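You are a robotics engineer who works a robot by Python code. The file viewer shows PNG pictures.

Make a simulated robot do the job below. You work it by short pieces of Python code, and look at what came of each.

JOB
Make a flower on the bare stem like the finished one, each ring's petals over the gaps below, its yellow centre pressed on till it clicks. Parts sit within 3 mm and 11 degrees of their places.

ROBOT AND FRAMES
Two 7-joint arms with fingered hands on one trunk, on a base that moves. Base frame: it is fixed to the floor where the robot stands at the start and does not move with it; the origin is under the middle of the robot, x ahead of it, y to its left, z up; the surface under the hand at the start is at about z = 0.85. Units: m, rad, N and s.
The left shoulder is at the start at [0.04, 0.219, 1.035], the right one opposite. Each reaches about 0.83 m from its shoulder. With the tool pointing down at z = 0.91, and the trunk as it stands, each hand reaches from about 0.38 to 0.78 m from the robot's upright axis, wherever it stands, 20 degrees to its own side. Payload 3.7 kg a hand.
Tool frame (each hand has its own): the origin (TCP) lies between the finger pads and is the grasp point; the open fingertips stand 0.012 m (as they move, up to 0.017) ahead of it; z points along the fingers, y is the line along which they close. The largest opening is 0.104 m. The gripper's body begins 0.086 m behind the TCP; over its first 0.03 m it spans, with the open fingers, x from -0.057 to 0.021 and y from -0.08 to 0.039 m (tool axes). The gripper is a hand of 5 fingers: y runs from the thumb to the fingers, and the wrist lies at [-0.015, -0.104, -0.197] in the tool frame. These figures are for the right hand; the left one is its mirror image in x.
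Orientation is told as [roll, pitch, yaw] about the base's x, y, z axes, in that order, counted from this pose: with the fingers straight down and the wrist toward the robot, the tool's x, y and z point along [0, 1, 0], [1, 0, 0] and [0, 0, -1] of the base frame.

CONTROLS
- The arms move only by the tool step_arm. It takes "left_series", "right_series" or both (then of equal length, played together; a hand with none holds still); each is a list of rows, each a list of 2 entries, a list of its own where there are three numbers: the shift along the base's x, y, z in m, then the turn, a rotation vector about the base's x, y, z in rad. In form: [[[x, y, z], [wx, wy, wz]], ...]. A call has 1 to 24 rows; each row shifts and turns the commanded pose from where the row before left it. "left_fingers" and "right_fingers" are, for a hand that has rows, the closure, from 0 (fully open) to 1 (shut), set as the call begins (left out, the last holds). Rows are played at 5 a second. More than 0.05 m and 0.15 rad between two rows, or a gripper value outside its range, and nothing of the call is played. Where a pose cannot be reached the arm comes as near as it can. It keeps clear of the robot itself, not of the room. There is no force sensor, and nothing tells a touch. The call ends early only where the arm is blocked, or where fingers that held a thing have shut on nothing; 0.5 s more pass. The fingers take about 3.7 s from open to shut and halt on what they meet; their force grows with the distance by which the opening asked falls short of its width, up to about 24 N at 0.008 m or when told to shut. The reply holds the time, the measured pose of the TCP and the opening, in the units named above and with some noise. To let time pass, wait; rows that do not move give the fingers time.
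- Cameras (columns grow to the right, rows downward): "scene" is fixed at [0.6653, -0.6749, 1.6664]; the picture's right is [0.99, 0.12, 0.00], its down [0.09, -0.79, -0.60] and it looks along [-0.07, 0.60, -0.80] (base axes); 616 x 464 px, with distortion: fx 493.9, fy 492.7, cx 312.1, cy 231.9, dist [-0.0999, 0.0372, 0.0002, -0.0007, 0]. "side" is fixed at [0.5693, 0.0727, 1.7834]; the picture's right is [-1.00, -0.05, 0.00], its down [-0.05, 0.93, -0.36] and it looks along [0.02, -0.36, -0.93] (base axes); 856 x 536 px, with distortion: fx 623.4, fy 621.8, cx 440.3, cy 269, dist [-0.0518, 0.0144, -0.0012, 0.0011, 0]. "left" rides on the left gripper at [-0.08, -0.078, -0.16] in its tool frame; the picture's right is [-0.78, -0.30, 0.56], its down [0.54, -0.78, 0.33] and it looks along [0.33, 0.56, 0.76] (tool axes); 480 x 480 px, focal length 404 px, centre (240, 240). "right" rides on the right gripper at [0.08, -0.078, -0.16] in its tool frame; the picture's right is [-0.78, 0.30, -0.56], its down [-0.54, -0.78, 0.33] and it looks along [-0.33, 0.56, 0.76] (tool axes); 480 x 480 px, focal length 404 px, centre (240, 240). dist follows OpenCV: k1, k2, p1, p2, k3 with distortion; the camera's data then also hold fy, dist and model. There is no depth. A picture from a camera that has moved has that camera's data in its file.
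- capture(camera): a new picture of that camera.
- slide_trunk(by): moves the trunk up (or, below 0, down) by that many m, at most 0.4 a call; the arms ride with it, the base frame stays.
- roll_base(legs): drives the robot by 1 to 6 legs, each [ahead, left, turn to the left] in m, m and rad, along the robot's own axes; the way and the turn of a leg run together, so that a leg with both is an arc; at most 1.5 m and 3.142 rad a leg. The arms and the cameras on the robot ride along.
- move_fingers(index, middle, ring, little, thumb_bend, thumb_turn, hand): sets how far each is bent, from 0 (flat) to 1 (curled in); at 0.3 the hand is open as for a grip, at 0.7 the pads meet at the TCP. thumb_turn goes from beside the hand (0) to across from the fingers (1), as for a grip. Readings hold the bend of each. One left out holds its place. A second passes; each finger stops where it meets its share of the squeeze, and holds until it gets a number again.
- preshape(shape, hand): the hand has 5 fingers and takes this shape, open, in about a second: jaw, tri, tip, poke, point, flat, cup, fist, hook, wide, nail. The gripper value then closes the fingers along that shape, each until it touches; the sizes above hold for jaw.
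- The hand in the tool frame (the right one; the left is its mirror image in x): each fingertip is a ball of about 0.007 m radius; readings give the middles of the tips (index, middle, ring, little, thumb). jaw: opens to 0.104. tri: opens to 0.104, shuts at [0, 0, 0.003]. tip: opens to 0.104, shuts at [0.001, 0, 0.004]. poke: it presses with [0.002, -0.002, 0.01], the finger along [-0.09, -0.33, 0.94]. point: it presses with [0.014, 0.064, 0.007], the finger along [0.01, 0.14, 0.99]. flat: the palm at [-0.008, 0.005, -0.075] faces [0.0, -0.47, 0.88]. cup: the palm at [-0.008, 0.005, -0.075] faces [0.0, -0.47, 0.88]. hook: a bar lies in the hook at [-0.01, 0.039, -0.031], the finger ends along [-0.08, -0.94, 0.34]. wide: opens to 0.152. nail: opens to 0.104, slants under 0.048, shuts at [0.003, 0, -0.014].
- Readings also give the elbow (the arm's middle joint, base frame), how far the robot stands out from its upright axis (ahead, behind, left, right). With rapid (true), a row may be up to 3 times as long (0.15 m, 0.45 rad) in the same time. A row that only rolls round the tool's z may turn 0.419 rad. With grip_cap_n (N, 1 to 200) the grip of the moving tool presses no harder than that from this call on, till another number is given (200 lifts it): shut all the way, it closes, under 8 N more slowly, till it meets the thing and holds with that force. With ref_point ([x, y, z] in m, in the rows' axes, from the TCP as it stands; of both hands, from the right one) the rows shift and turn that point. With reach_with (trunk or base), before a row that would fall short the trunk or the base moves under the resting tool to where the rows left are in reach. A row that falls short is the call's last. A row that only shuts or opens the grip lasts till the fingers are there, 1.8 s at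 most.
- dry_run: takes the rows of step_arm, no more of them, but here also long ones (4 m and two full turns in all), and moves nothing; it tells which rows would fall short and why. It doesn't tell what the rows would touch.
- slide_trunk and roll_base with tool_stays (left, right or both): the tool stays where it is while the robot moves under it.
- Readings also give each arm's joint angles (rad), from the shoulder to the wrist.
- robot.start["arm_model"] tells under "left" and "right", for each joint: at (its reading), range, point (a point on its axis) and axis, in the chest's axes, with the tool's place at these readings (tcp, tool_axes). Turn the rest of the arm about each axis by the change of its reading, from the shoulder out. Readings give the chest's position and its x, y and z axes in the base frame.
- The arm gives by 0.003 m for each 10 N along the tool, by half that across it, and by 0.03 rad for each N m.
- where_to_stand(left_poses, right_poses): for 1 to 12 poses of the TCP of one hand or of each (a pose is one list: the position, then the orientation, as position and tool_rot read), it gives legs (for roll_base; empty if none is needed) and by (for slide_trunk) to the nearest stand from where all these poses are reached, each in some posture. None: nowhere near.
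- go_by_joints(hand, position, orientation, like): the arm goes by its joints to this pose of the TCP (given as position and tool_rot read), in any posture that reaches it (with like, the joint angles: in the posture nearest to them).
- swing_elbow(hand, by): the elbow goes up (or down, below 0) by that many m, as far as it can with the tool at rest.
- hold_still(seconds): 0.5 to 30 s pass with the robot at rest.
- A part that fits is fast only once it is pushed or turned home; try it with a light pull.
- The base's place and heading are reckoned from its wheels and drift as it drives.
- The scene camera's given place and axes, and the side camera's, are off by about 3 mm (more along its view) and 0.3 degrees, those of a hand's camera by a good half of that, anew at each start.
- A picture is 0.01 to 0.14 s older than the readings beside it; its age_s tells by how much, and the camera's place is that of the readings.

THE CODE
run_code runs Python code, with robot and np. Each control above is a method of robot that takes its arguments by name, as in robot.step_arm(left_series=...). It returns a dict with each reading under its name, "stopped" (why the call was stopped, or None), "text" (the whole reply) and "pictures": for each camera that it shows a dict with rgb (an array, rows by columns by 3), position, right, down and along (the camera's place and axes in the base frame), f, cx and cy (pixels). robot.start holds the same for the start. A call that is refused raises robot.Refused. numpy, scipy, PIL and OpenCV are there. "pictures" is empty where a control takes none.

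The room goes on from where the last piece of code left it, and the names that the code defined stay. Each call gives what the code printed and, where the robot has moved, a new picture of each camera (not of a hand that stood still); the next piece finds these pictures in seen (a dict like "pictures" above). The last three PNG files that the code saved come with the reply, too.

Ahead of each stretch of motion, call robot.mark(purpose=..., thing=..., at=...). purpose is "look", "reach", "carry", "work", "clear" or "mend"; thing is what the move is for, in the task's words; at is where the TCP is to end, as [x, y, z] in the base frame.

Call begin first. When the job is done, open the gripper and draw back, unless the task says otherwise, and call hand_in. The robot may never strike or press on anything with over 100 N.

Request:
begin()

```text
The code runs in /workdir/runs/start0.
time_s: 0.0
left_position: [0.5889, 0.0653, 1.1327]
left_tool_rot: [0.0, 0.001, 0.002]
left_opening: 0.1036
left_shape: jaw
left_bend: [0.3, 0.3, 0.3, 0.3, 0.3, 0.97]
left_fingertips: [[-0.0062, 0.0584, 0.0031], [0.0114, 0.0589, 0.0034], [0.0277, 0.0599, 0.0002], [0.0428, 0.0568, -0.0191], [-0.0003, -0.0592, 0.0022]]
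left_joint angles: [1.758, 0.042, -0.644, 1.033, 0.642, -1.96, 0.565]
left_elbow: [0.3501, 0.222, 1.1099]
right_position: [0.376, -0.4068, 1.1753]
right_tool_rot: [0.002, 0.003, 0.001]
right_opening: 0.1037
right_shape: jaw
right_bend: [0.3, 0.3, 0.3, 0.3, 0.3, 0.97]
right_fingertips: [[0.0059, 0.0583, 0.0043], [-0.0109, 0.0598, 0.004], [-0.0285, 0.0584, 0.0001], [-0.0429, 0.057, -0.0192], [-0.0007, -0.0589, 0.002]]
right_joint angles: [0.155, 2.15, 0.464, 1.588, 2.075, -1.471, 0.264]
right_elbow: [0.0312, -0.4804, 1.2209]
trunk travel left (down, up): [-0.273, 0.199]
robot x, y, heading: [0.0012, 0.0019, -0.004]
stands out: [0.665, 0.41, 0.293, 0.555]
chest position: [0.0014, -0.0018, 1.0353]
chest axes: [[1.0, 0.0, -0.0012], [0.0, 1.0, 0.0017], [0.0012, -0.0017, 1.0]]
at 0 s; pictures: scene, right, left, side
```

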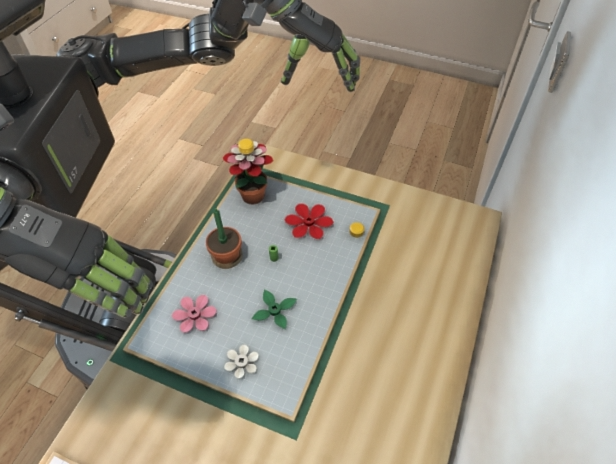

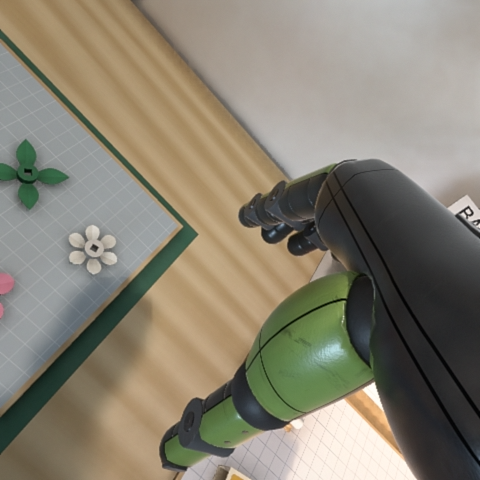

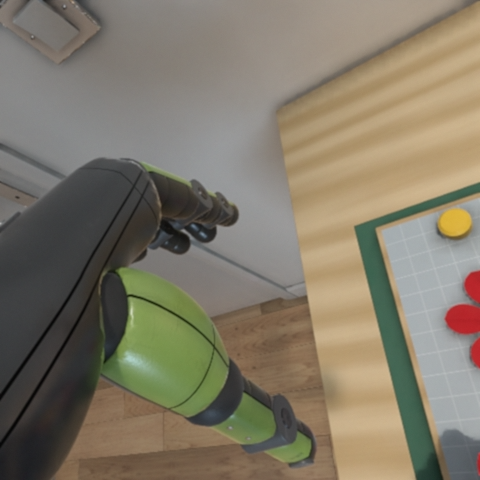

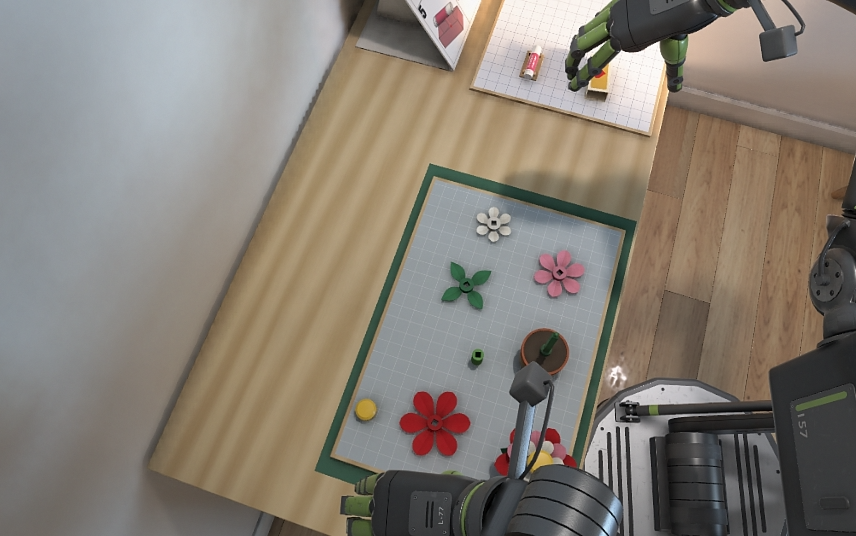

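```python
import numpy as np, cv2
from PIL import Image
S=robot.start
print(S.keys())
P=S['pictures']
for k,v in P.items():
    print(k,{a:(b if a!='rgb' else b.shape) for a,b in v.items()})
def crop(p,x0,y0,x1,y1,s,name):
    rgb=p['rgb'] if isinstance(p,dict) else p
    im=Image.fromarray(np.asarray(rgb).astype(np.uint8)).crop((x0,y0,x1,y1)).resize(((x1-x0)*s,(y1-y0)*s),Image.BICUBIC)
    im.save(name)
crop(P['scene'],190,125,310,275,7,'a.png')
crop(P['side'],400,190,620,400,5,'b.png')
crop(P['scene'],160,190,380,390,5,'c.png')
print(S['arm_model'])
```

```text
dict_keys(['stopped', 'text', 'time_s', 'left_position', 'left_tool_rot', 'left_opening', 'left_shape', 'left_bend', 'left_fingertips', 'left_joint angles', 'left_elbow', 'right_position', 'right_tool_rot', 'right_opening', 'right_shape', 'right_bend', 'right_fingertips', 'right_joint angles', 'right_elbow', 'trunk travel left (down, up)', 'robot x, y, heading', 'stands out', 'chest position', 'chest axes', 'pictures', 'arm_model'])
scene {'position': array([ 0.6653, -0.6749,  1.6664]), 'right': array([0.9931, 0.1172, 0.    ]), 'down': array([ 0.0938, -0.7946, -0.5999]), 'along': array([-0.0703,  0.5958, -0.8001]), 'f': 493.9, 'cx': 312.1, 'cy': 231.9, 'fy': 492.7, 'dist': array([-0.0999,  0.0372,  0.0002, -0.0007,  0.    ]), 'model': 'radial', 'age_s': 0.054, 'rgb': (464, 616, 3)}
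right {'position': array([ 0.2976, -0.3278,  1.3359]), 'right': array([ 0.296 , -0.7762,  0.5567]), 'down': array([-0.777 , -0.5346, -0.3322]), 'along': array([ 0.5555, -0.3343, -0.7613]), 'f': 403.8, 'cx': 240.0, 'cy': 240.0, 'age_s': 0.025, 'rgb': (480, 480, 3)}
left {'position': array([ 0.5108, -0.0134,  1.2926]), 'right': array([-0.2965, -0.7769, -0.5554]), 'down': array([-0.7786,  0.5334, -0.3306]), 'along': array([ 0.5531,  0.3344, -0.763 ]), 'f': 403.8, 'cx': 240.0, 'cy': 240.0, 'age_s': 0.049, 'rgb': (480, 480, 3)}
side {'position': array([0.5693, 0.0727, 1.7834]), 'right': array([-0.9986, -0.0534,  0.    ]), 'down': array([-0.0498,  0.9321, -0.3589]), 'along': array([ 0.0191, -0.3583, -0.9334]), 'f': 623.4, 'cx': 440.3, 'cy': 269.0, 'fy': 621.8, 'dist': array([-0.0518,  0.0144, -0.0012,  0.0011,  0.    ]), 'model': 'radial', 'age_s': 0.08, 'rgb': (536, 856, 3)}
{'left': {'at': [1.7572, 0.04206, -0.64385, 1.03376, 0.64158, -1.96088, 0.56496], 'range': [[-1.15192, 2.96706], [-0.40143, 2.56563], [-2.56563, 2.56563], [0.03491, 2.51327], [-2.86234, 2.86234], [-2.00713, 2.00713], [-3.00197, 3.00197]], 'point': [[0.0388, 0.1524, 0.0004], [0.0388, 0.2209, 0.0002], [0.1322, 0.225, 0.018], [0.3477, 0.2224, 0.0751], [0.4029, 0.1831, 0.1429], [0.4816, 0.0851, 0.2973], [0.5147, 0.085, 0.2533]], 'axis': [[0.0, -1.0, 0.0017], [-0.1864, 0.0017, 0.9825], [-0.9816, -0.0424, -0.1862], [0.145, -0.8001, -0.5821], [-0.3954, 0.4924, -0.7753], [-0.4267, -0.846, -0.3197], [-0.602, 0.0018, 0.7985]], 'slides': [False, False, False, False, False, False, False], 'tcp': [0.5861, 0.0696, 0.1001], 'tool_axes': [[-0.001, 1.0, -0.003], [1.0, 0.001, 0.0002], [0.0002, -0.003, -1.0]]}, 'right': {'at': [0.15481, 2.15025, 0.46426, 1.58738, 2.0752, -1.47131, 0.26285], 'range': [[-1.15192, 2.96706], [-0.40143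, 2.56563], [-2.56563, 2.56563], [0.03491, 2.51327], [-2.86234, 2.86234], [-2.00713, 2.00713], [-3.00197, 3.00197]], 'point': [[0.0388, -0.1488, 0.0009], [0.0388, -0.2173, 0.001], [0.0307, -0.2969, 0.0526], [0.0283, -0.4775, 0.1832], [0.1043, -0.4698, 0.2411], [0.2689, -0.4181, 0.3405], [0.302, -0.4182, 0.2966]], 'axis': [[0.0, -1.0, 0.0017], [-0.9879, -0.0003, -0.1553], [-0.085, -0.8358, 0.5424], [-0.5585, 0.4908, 0.6687], [0.8264, 0.2599, 0.4995], [0.2074, -0.9652, 0.159], [0.6029, -0.0019, -0.7978]], 'slides': [False, False, False, False, False, False, False], 'tcp': [0.3736, -0.4035, 0.1434], 'tool_axes': [[-0.0002, 1.0, -0.0025], [1.0, 0.0002, 0.0013], [0.0014, -0.0025, -1.0]]}}
at 0 s; pictures: a.png, b.png, c.png
```

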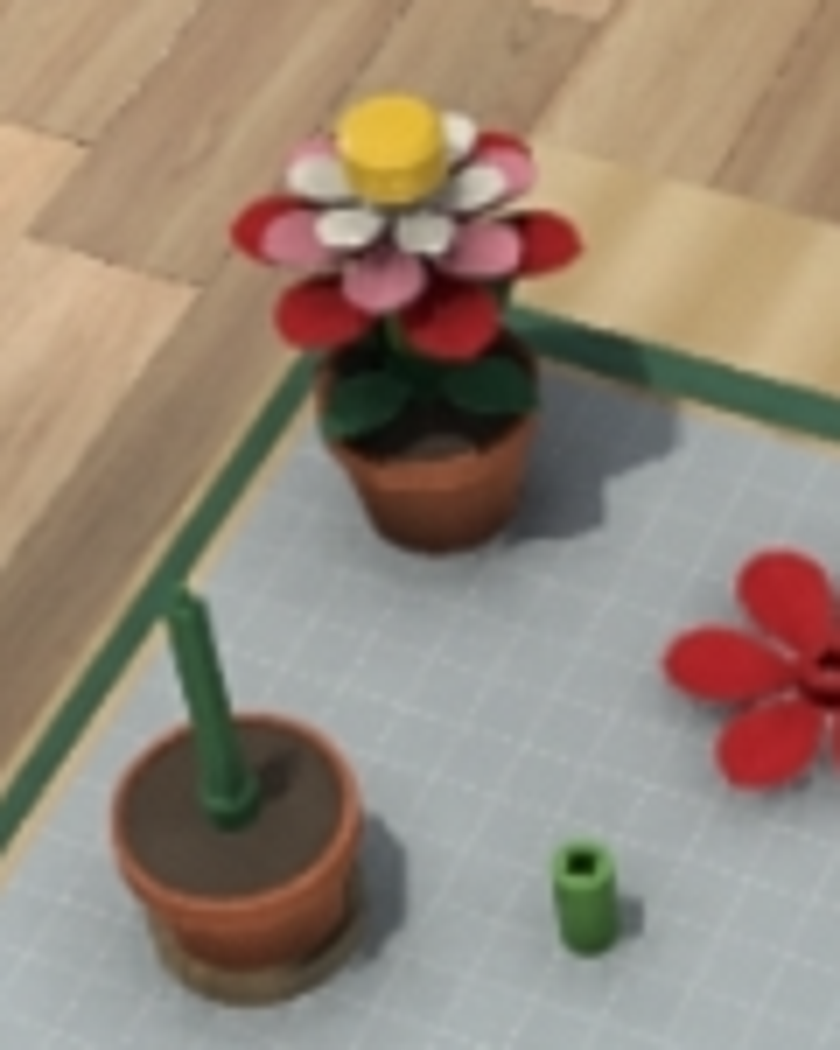

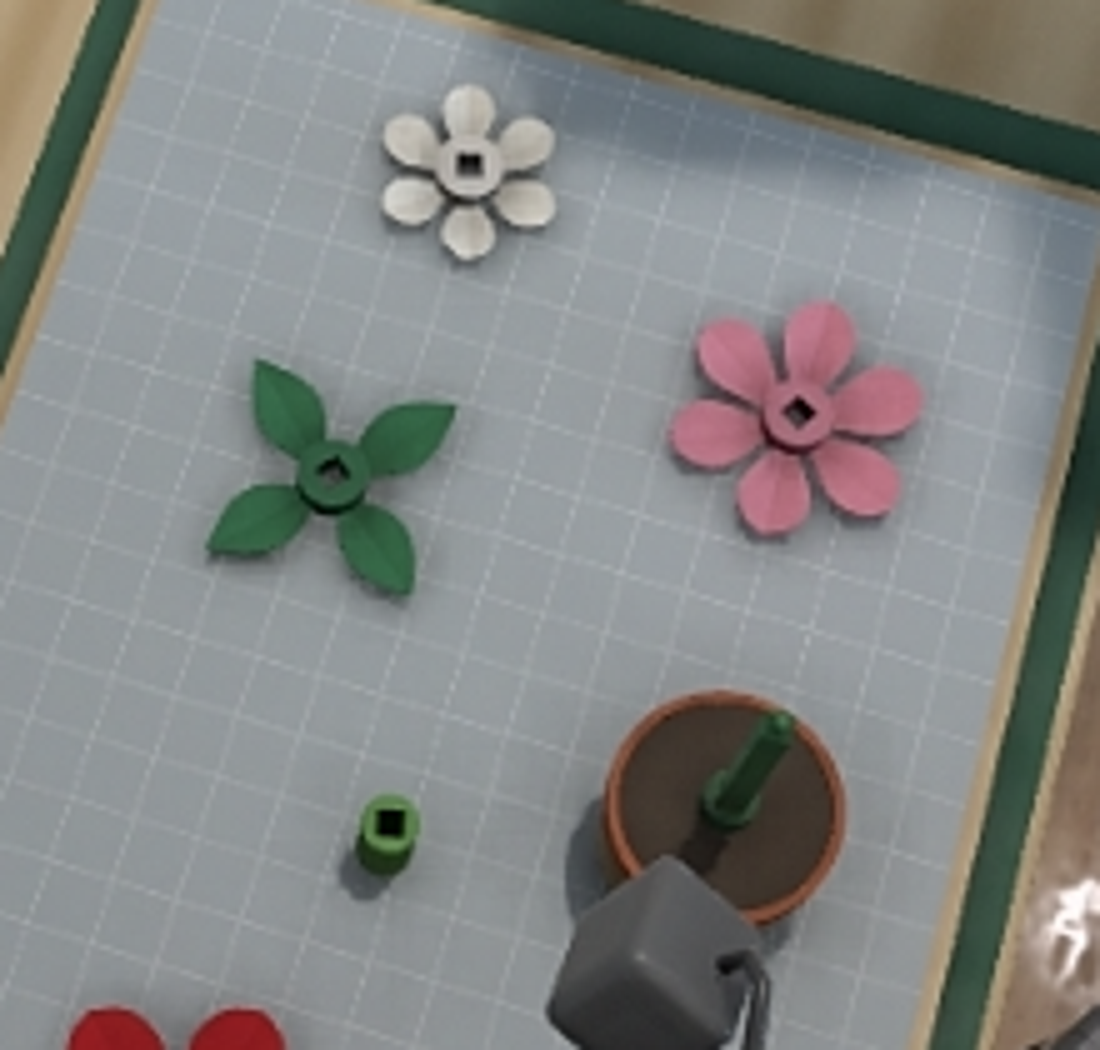

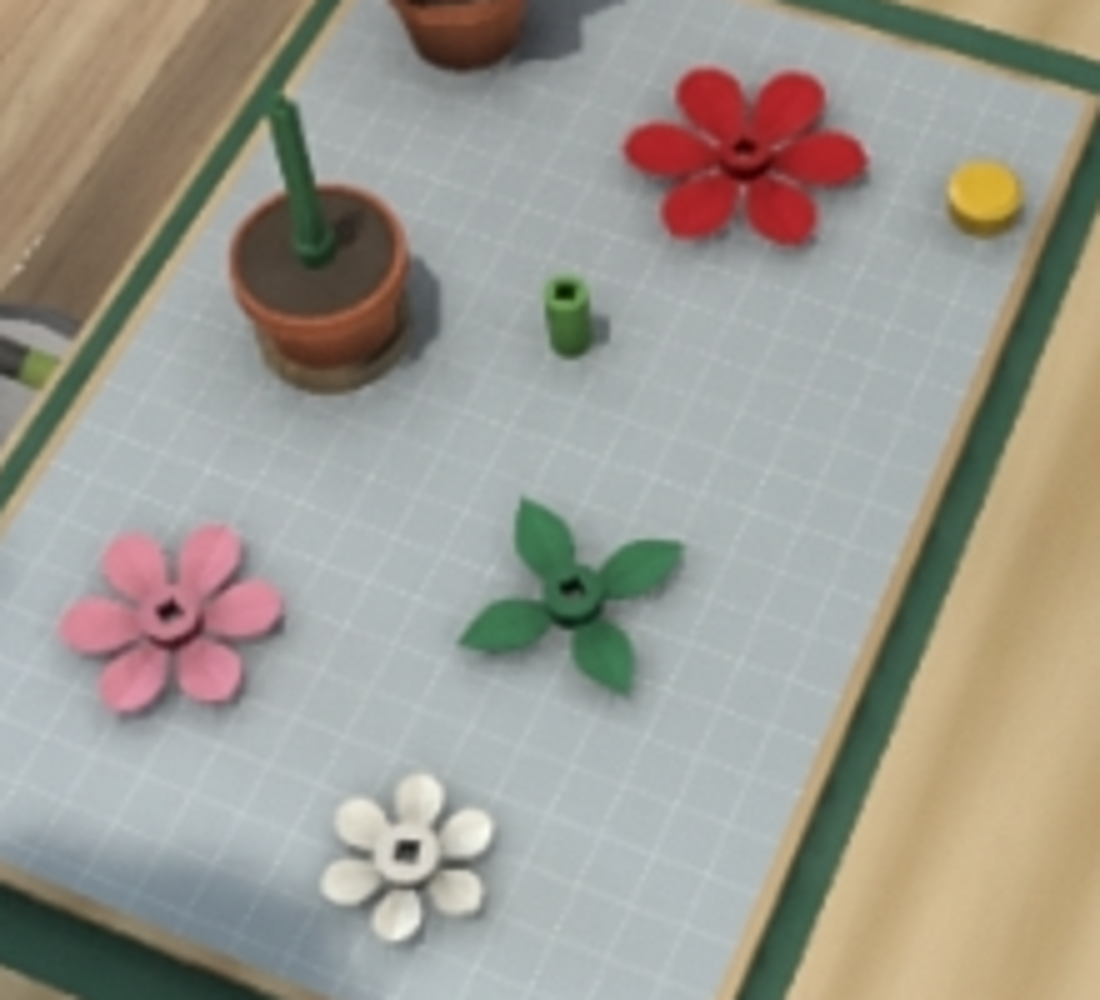

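```python
def avg(cam,n=12):
    ims=[];p=None
    for i in range(n):
        r=robot.capture(camera=cam); p=dict(r['pictures'][cam]); ims.append(p['rgb'].astype(np.float32))
    p['rgb']=np.mean(ims,0); p['std']=np.std(ims,0).mean(); p['r']={k:v for k,v in r.items() if k not in('pictures','text')}
    return p
def Kd(p):
    K=np.array([[p['f'],0,p['cx']],[0,p.get('fy',p['f']),p['cy']],[0,0,1.]])
    d=np.array(p.get('dist',np.zeros(5)),float)
    return K,d
def Rc(p):
    R=np.array([p['right'],p['down'],p['along']],float)
    u,s,vt=np.linalg.svd(R); return u@vt
def proj(p,X):
    X=np.atleast_2d(np.array(X,float)); K,d=Kd(p)
    Xc=(X-p['position'])@Rc(p).T
    x=Xc[:,0]/Xc[:,2]; y=Xc[:,1]/Xc[:,2]; r2=x*x+y*y
    k=1+d[0]*r2+d[1]*r2**2+d[4]*r2**3
    xd=x*k+2*d[2]*x*y+d[3]*(r2+2*x*x); yd=y*k+d[2]*(r2+2*y*y)+2*d[3]*x*y
    return np.stack([K[0,0]*xd+K[0,2],K[1,1]*yd+K[1,2]],1)
def ray(p,uv):
    K,d=Kd(p)
    n=cv2.undistortPoints(np.array(uv,float).reshape(-1,1,2),K,d).reshape(-1,2)
    v=np.c_[n,np.ones(len(n))]@Rc(p)
    return v/np.linalg.norm(v,axis=1)[:,None]
def onz(p,uv,z):
    v=ray(p,uv); o=np.array(p['position']); t=(z-o[2])/v[:,2]
    return (o+v*t[:,None]).squeeze()
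def tri(*obs):
    A=np.zeros((3,3));b=np.zeros(3)
    for p,uv in obs:
        v=ray(p,uv)[0];M=np.eye(3)-np.outer(v,v);A+=M;b+=M@p['position']
    X=np.linalg.solve(A,b)
    res=[np.linalg.norm(np.cross(X-p['position'],ray(p,uv)[0])) for p,uv in obs]
    return X.round(4),np.round(res,4)
A0={c:avg(c) for c in ['scene','side','right','left']}
for c in A0: print(c,A0[c]['std'],A0[c]['position'],A0[c]['r']['time_s'])
def crop(p,x0,y0,x1,y1,s,name,gam=1.0,pts=None,lines=None):
    rgb=p['rgb'] if isinstance(p,dict) else p
    a=np.asarray(rgb,np.float32)
    M=np.array([[s,0,-(x0-0.5)*s-0.5],[0,s,-(y0-0.5)*s-0.5]],float)
    im=cv2.warpAffine(a,M,(int((x1-x0)*s),int((y1-y0)*s)),flags=cv2.INTER_CUBIC)
    im=(255*(np.clip(im,0,255)/255)**gam).astype(np.uint8).copy()
    T=lambda q:(int(round(((q[0]-x0+0.5)*s-0.5)*16)),int(round(((q[1]-y0+0.5)*s-0.5)*16)))
    if pts is not None:
        for q in pts: cv2.circle(im,T(q),40,(0,255,255),-1,cv2.LINE_AA,4)
    if lines is not None:
        for L in lines:
            for a_,b_ in zip(L[:-1],L[1:]): cv2.line(im,T(a_),T(b_),(0,120,255),1,cv2.LINE_AA,4)
    if name: Image.fromarray(im).save(name)
    return im
crop(A0['scene'],210,130,290,210,12,'a.png',0.6)
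crop(A0['side'],340,380,600,490,5,'b.png',0.7)
crop(A0['right'],0,130,140,330,5,'c.png',0.7)
```

```text
Traceback (most recent call last):
  File "code2", line 38, in <module>
    for c in A0: print(c,A0[c]['std'],A0[c]['position'],A0[c]['r']['time_s'])
                                                        ~~~~~~~~~~^^^^^^^^^^
KeyError: 'time_s'
at 0 s; pictures: none, as the robot has not moved
```

```python
for c in A0: print(c,A0[c]['std'],A0[c]['position'],A0[c]['r'])
def crop(p,x0,y0,x1,y1,s,name,gam=1.0,pts=None,lines=None):
    rgb=p['rgb'] if isinstance(p,dict) else p
    a=np.asarray(rgb,np.float32)
    M=np.array([[s,0,-(x0-0.5)*s-0.5],[0,s,-(y0-0.5)*s-0.5]],float)
    im=cv2.warpAffine(a,M,(int((x1-x0)*s),int((y1-y0)*s)),flags=cv2.INTER_CUBIC)
    im=(255*(np.clip(im,0,255)/255)**gam).astype(np.uint8).copy()
    T=lambda q:(int(round(((q[0]-x0+0.5)*s-0.5)*16)),int(round(((q[1]-y0+0.5)*s-0.5)*16)))
    if pts is not None:
        for q in pts: cv2.circle(im,T(q),40,(0,255,255),-1,cv2.LINE_AA,4)
    if lines is not None:
        for L in lines:
            for a_,b_ in zip(L[:-1],L[1:]): cv2.line(im,T(a_),T(b_),(0,120,255),1,cv2.LINE_AA,4)
    if name: Image.fromarray(im).save(name)
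    return im
crop(A0['scene'],210,130,290,210,12,'a.png',0.6)
crop(A0['side'],340,380,600,490,5,'b.png',0.7)
crop(A0['right'],0,130,140,330,5,'c.png',0.7);
```

```text
scene 0.788146 [ 0.6653 -0.6749  1.6664] {'stopped': None, 'taken': ''}
side 0.7163418 [0.5693 0.0727 1.7834] {'stopped': None, 'taken': ''}
right 6.764724 [ 0.2976 -0.3278  1.3359] {'stopped': None, 'taken': ''}
left 4.9514647 [ 0.5108 -0.0134  1.2926] {'stopped': None, 'taken': ''}
at 0 s; pictures: a.png, b.png, c.png
```

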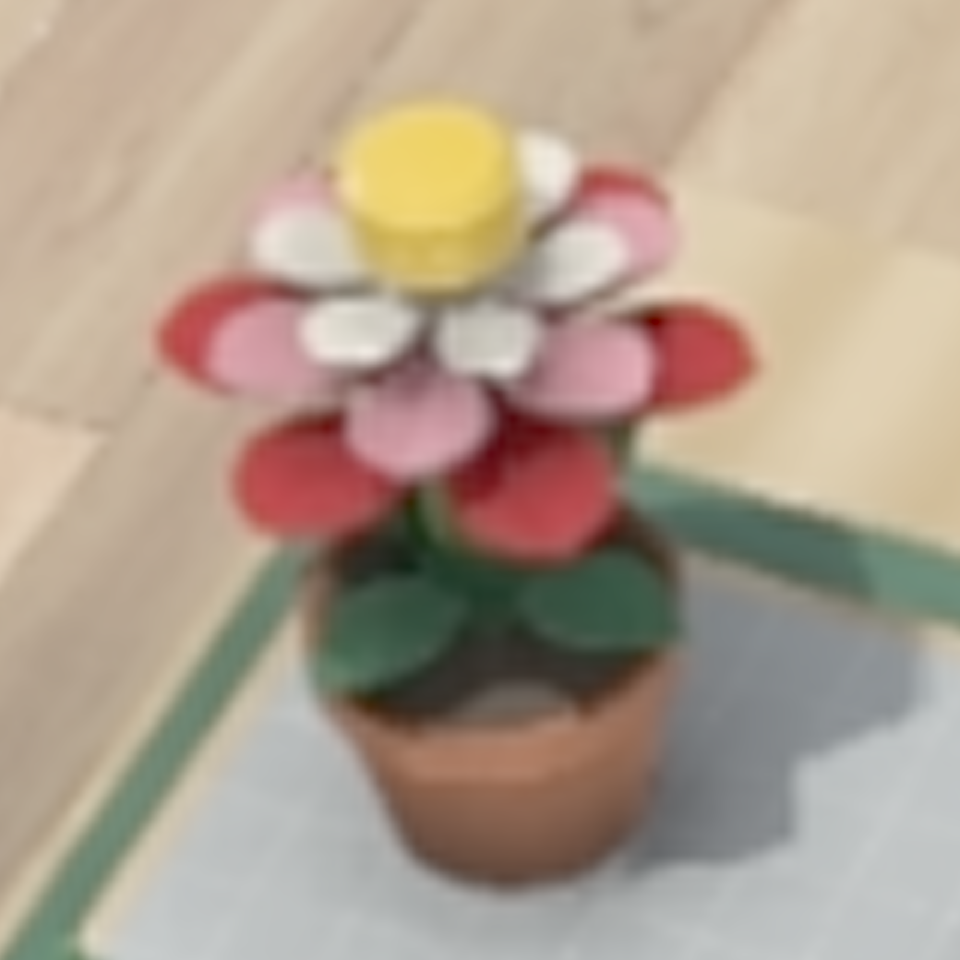

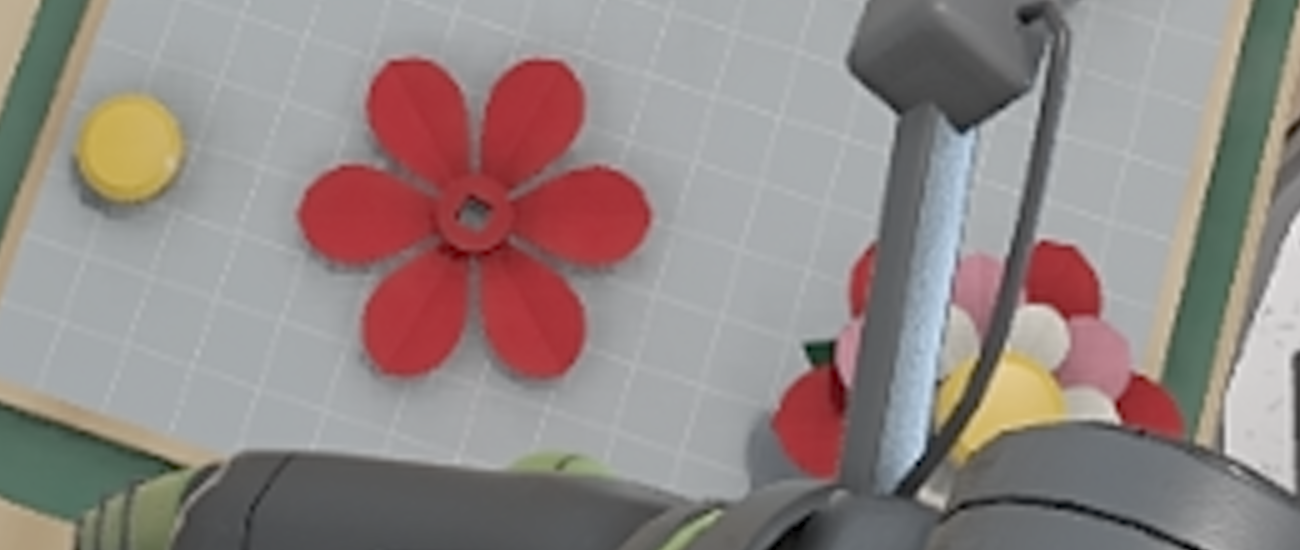

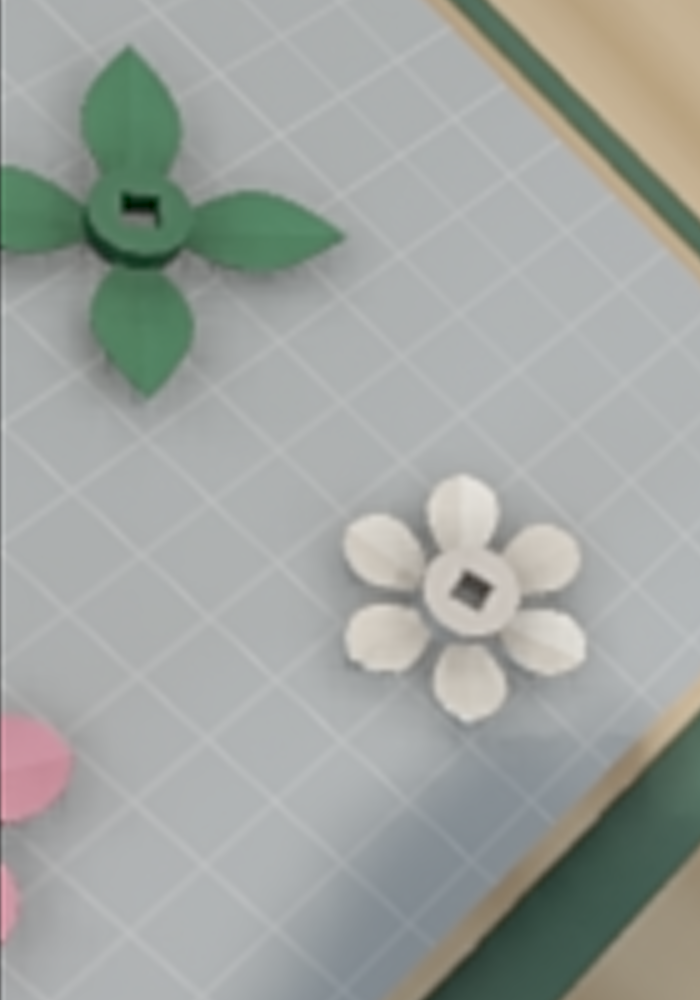

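```python
sc,sd,rc,lc=A0['scene'],A0['side'],A0['right'],A0['left']
ob={'white':((241.1,359.5),(493.3,222.1)),'pink':((193.3,311.3),(559.3,271.7)),'leaves':((273.9,306.9),(466.1,283.7)),
'spacer':((272.7,247.7),(477.5,353.9)),'red':((308.5,219.5),(434.5,421.7)),'yellow':((356.7,227.7),(365.7,408.3)),'tip':((216.1,209.5),(555.7,333.5))}
for k,(a,b) in ob.items(): print(k,tri((sc,a),(sd,b)))
print('white r',tri((rc,(93.7,247.7)),(sd,ob['white'][1])),tri((rc,(93.7,247.7)),(sc,ob['white'][0])))
print('leaves r',tri((rc,(27.6,171.5)),(sd,ob['leaves'][1])),tri((rc,(27.6,171.5)),(sc,ob['leaves'][0])))
crop(sc,195,200,255,275,14,'a.png',0.7)
crop(sd,515,320,575,380,16,'b.png',0.6)
crop(lc,400,190,480,380,6,'c.png',0.7);
```

```text
white (array([ 0.5068, -0.3649,  0.8677]), array([0.0001, 0.0001]))
pink (array([ 0.4013, -0.2844,  0.8668]), array([0.0005, 0.0005]))
leaves (array([ 0.5462, -0.2571,  0.866 ]), array([0.0003, 0.0003]))
spacer (array([ 0.526 , -0.141 ,  0.8865]), array([0.0002, 0.0002]))
red (array([ 0.5836, -0.0431,  0.8599]), array([0.0004, 0.0004]))
yellow (array([ 0.6847, -0.0562,  0.8644]), array([0.0006, 0.0006]))
tip (array([ 0.4316, -0.1469,  0.9967]), array([0.0011, 0.0011]))
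white r (array([ 0.5057, -0.3597,  0.8743]), array([0.0024, 0.0024])) (array([ 0.5074, -0.3608,  0.8629]), array([0.0026, 0.0026]))
leaves r (array([ 0.5455, -0.2528,  0.8735]), array([0.0019, 0.0019])) (array([ 0.5469, -0.2528,  0.8642]), array([0.0033, 0.0033]))
at 0 s; pictures: a.png, b.png, c.png
```

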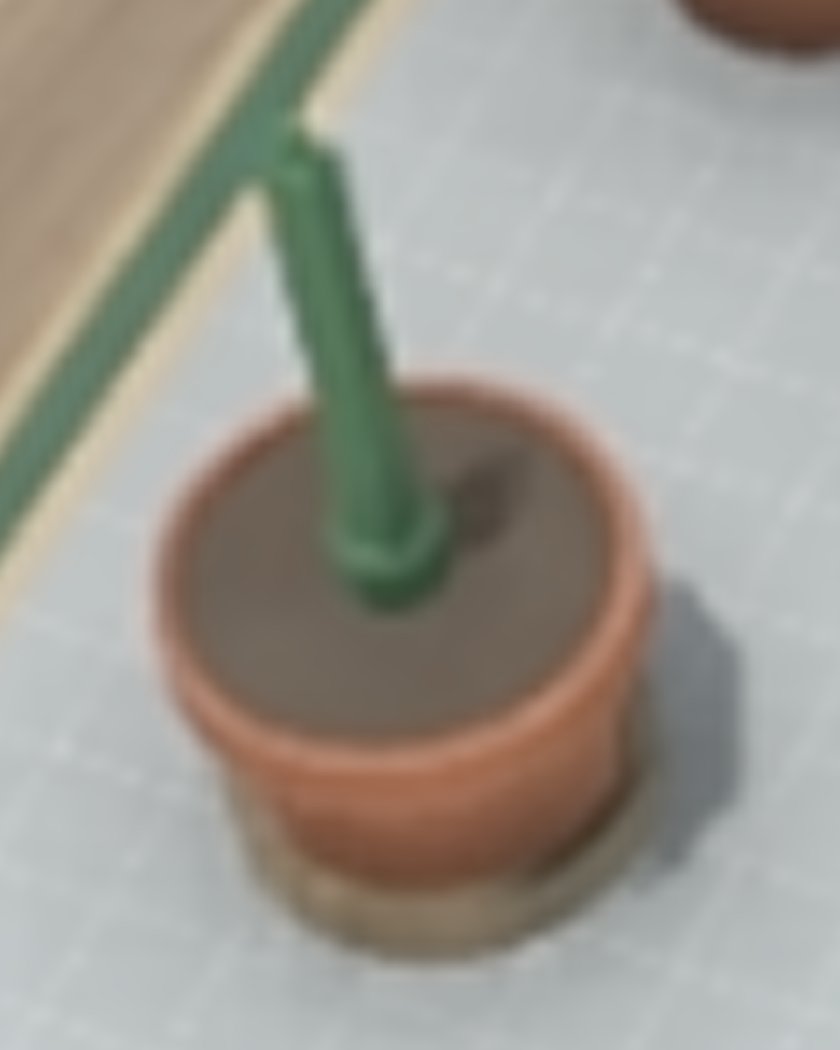

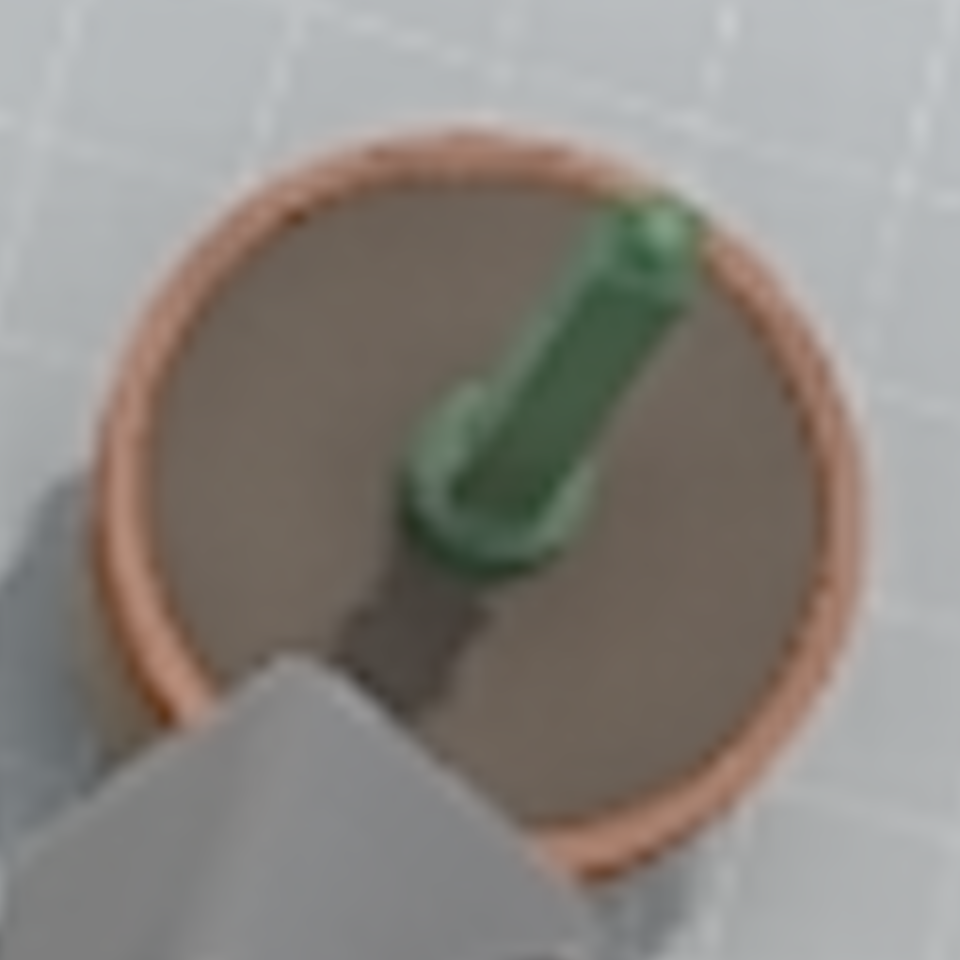

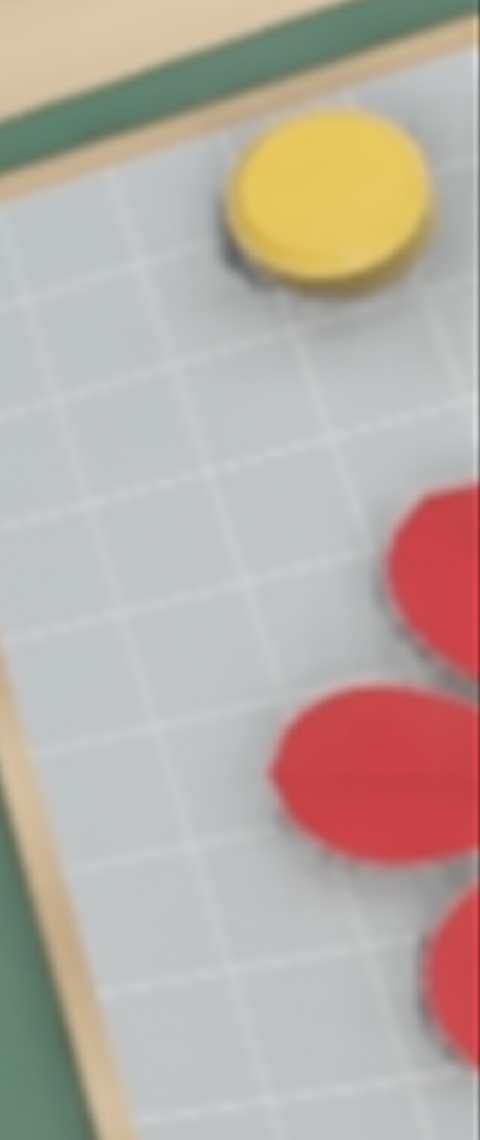

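```python
def rect(p,cx,cy,z,half,res,hy=None):
    # top view: image right = +x, image up = +y
    hy=hy or half
    n=int(round(2*half/res));m=int(round(2*hy/res))
    xs=cx-half+(np.arange(n)+.5)*res; ys=cy+hy-(np.arange(m)+.5)*res
    X,Y=np.meshgrid(xs,ys)
    uv=proj(p,np.c_[X.ravel(),Y.ravel(),np.full(X.size,z)]).astype(np.float32).reshape(m,n,2)
    return cv2.remap(np.asarray(p['rgb'],np.float32),uv[...,0],uv[...,1],cv2.INTER_CUBIC)
def sv(a,name,g=1.0): Image.fromarray((255*(np.clip(a,0,255)/255)**g).astype(np.uint8)).save(name)
print(tri((sc,(293.5,416.5)),(sd,(435.5,179.5))), tri((sc,(127.5,350)),(sd,(622,232.5))), tri((sc,(378,210)),(sd,(335,453))))
sv(rect(sd,0.52,-0.19,0.853,0.25,0.0005,0.28),'a.png')
sv(rect(sc,0.52,-0.19,0.853,0.25,0.0005,0.28),'b.png')
sv(np.maximum(rect(rc,0.52,-0.19,0.853,0.25,0.0005,0.28),rect(lc,0.52,-0.19,0.853,0.25,0.0005,0.28)),'c.png')
```

```text
(array([ 0.6066, -0.4461,  0.8536]), array([0.0014, 0.0014])) (array([ 0.2949, -0.3661,  0.848 ]), array([0.0024, 0.0024])) (array([0.7264, 0.0087, 0.849 ]), array([0.0006, 0.0006]))
at 0 s; pictures: a.png, b.png, c.png
```

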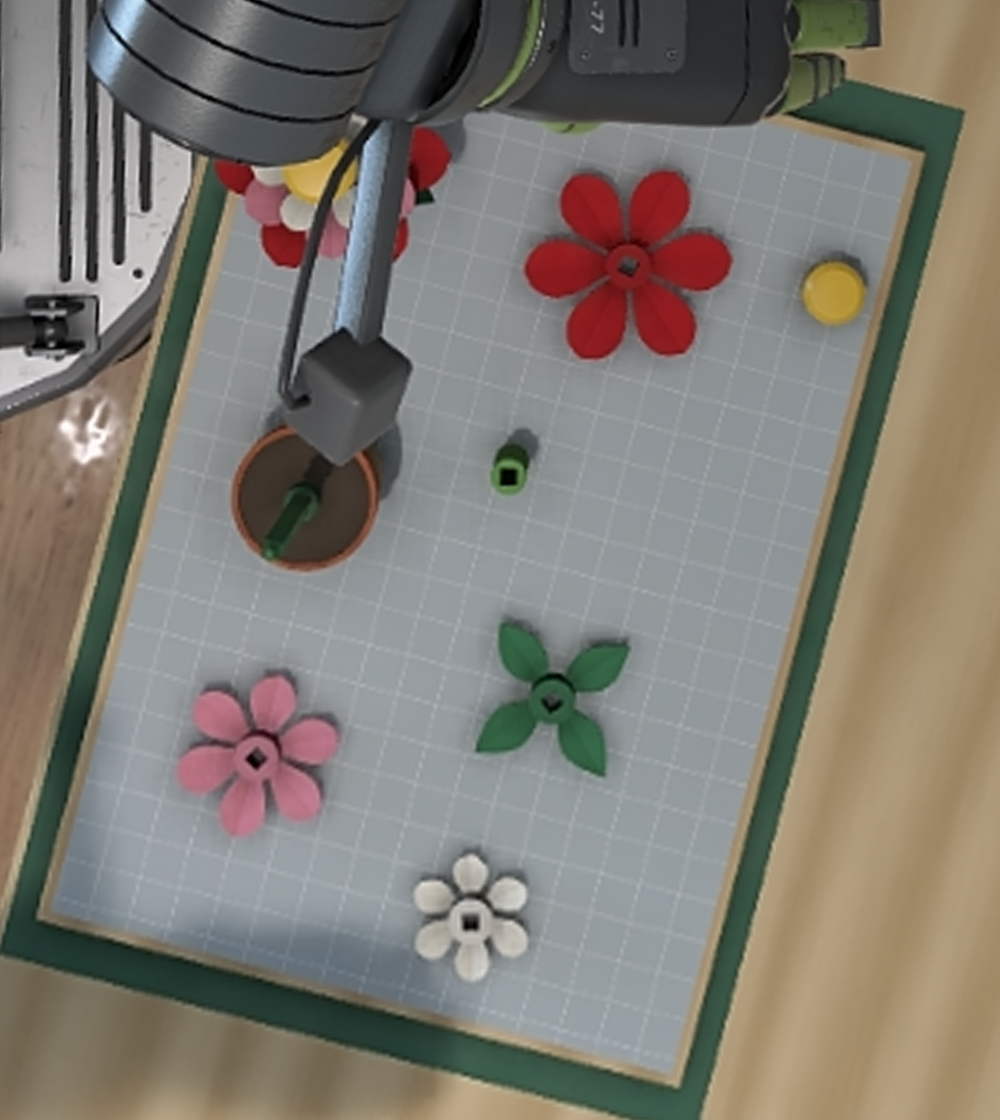

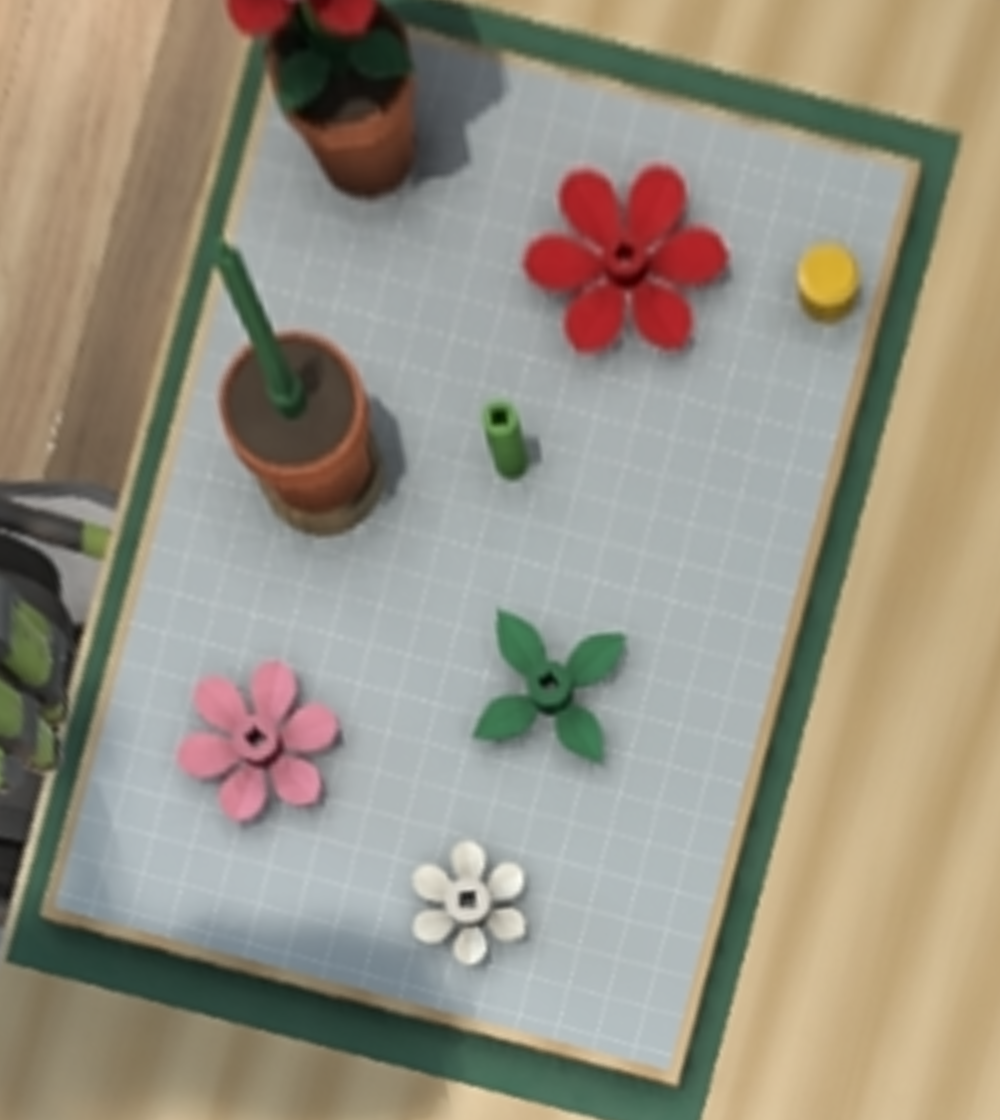

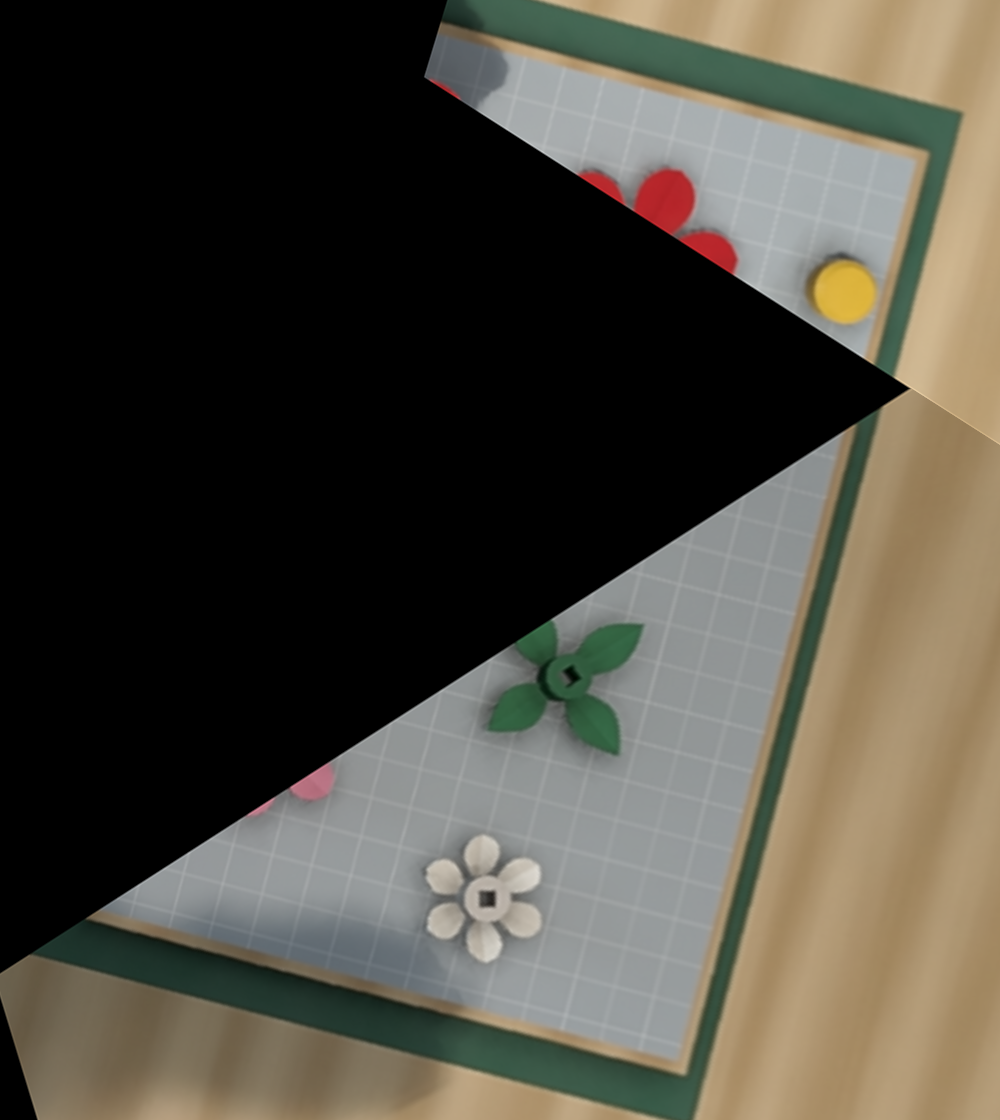

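```python
from scipy.ndimage import gaussian_filter, map_coordinates, gaussian_filter1d
from scipy.optimize import least_squares
from scipy.spatial.transform import Rotation as Ro
G=dict(o=np.array([0.27+40*0.0005,0.09-917*0.0005,0.853]),yaw=np.radians(-14.7))
def B2W(G,uv,dz=0):
    uv=np.atleast_2d(uv);c,s=np.cos(G['yaw']),np.sin(G['yaw'])
    return np.c_[G['o'][0]+c*uv[:,0]-s*uv[:,1],G['o'][1]+s*uv[:,0]+c*uv[:,1],np.full(len(uv),G['o'][2]+dz)]
def rectB(p,G,res=0.0005):
    us=np.arange(-0.01,0.345,res);vs=np.arange(-0.01,0.49,res)
    U,V=np.meshgrid(us,vs)
    uv=proj(p,B2W(G,np.c_[U.ravel(),V.ravel()])).astype(np.float32).reshape(*U.shape,2)
    return cv2.remap(np.asarray(p['rgb'],np.float32),uv[...,0],uv[...,1],cv2.INTER_CUBIC),us,vs
from scipy.signal import find_peaks
outs=[]
for nm,p in [('side',sd),('scene',sc),('right',rc),('left',lc)]:
    im,us,vs=rectB(p,G); g=im.mean(2)
    h=np.clip(g-cv2.medianBlur(np.clip(g,0,255).astype(np.uint8),21),-6,10)
    m=(np.abs(im[...,0]-im[...,2])<25)&(g>90)
    outs.append((h*m*15+100)[::-1])
    pu=gaussian_filter1d((h*m).sum(0)/(m.sum(0)+30),1.5);pv=gaussian_filter1d((h*m).sum(1)/(m.sum(1)+30),1.5)
    print(nm,(us[find_peaks(pu,height=1.5,distance=20)[0]]*1000).round(1),'\n',(vs[find_peaks(pv,height=1.5,distance=20)[0]]*1000).round(1))
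sv(np.hstack(outs[:2]),'a.png')
```

```text
side [ -0.5  23.5  43.5  63.5  84.  104.  124.5 144.5 165.  185.  205.5 225.5
 245.5 266.  286.  306.  323.5] 
 [  0.   11.5  32.   52.   72.   92.5 112.5 132.5 153.  173.5 193.5 214.
 234.5 254.  274.5 294.5 314.5 335.  355.5 375.5 395.5 416.  436.  456.
 473.5 485. ]
scene [  2.5  25.   45.   65.   85.  105.  125.  145.  165.  185.  205.  225.
 245.  265.  285.  305.  322. ] 
 [  1.5  13.5  33.5  53.5  73.5  93.5 113.5 133.  153.5 173.5 193.5 213.5
 233.5 253.  273.  292.5 312.5 332.5 353.  372.5 392.5 413.  432.  451.5
 474.5]
right [ 31.5  43.5  64.   84.  104.5 125.  145.  165.5 185.5 206.  226.  246.5
 266.5 287.  307.  324.5] 
 [ 19.   39.5  59.5  79.5 100.  120.  140.  160.5 181.  201.5 221.5 242.
 262.  282.  302.  322.5]
left [ 85.  105.5 125.5 146.  166.  186.5 207.  227.  247.5 267.5 288.  308.
 326. ] 
 [378.5 396.  416.5 436.5 456.5 475. ]
at 0 s; pictures: a.png
```

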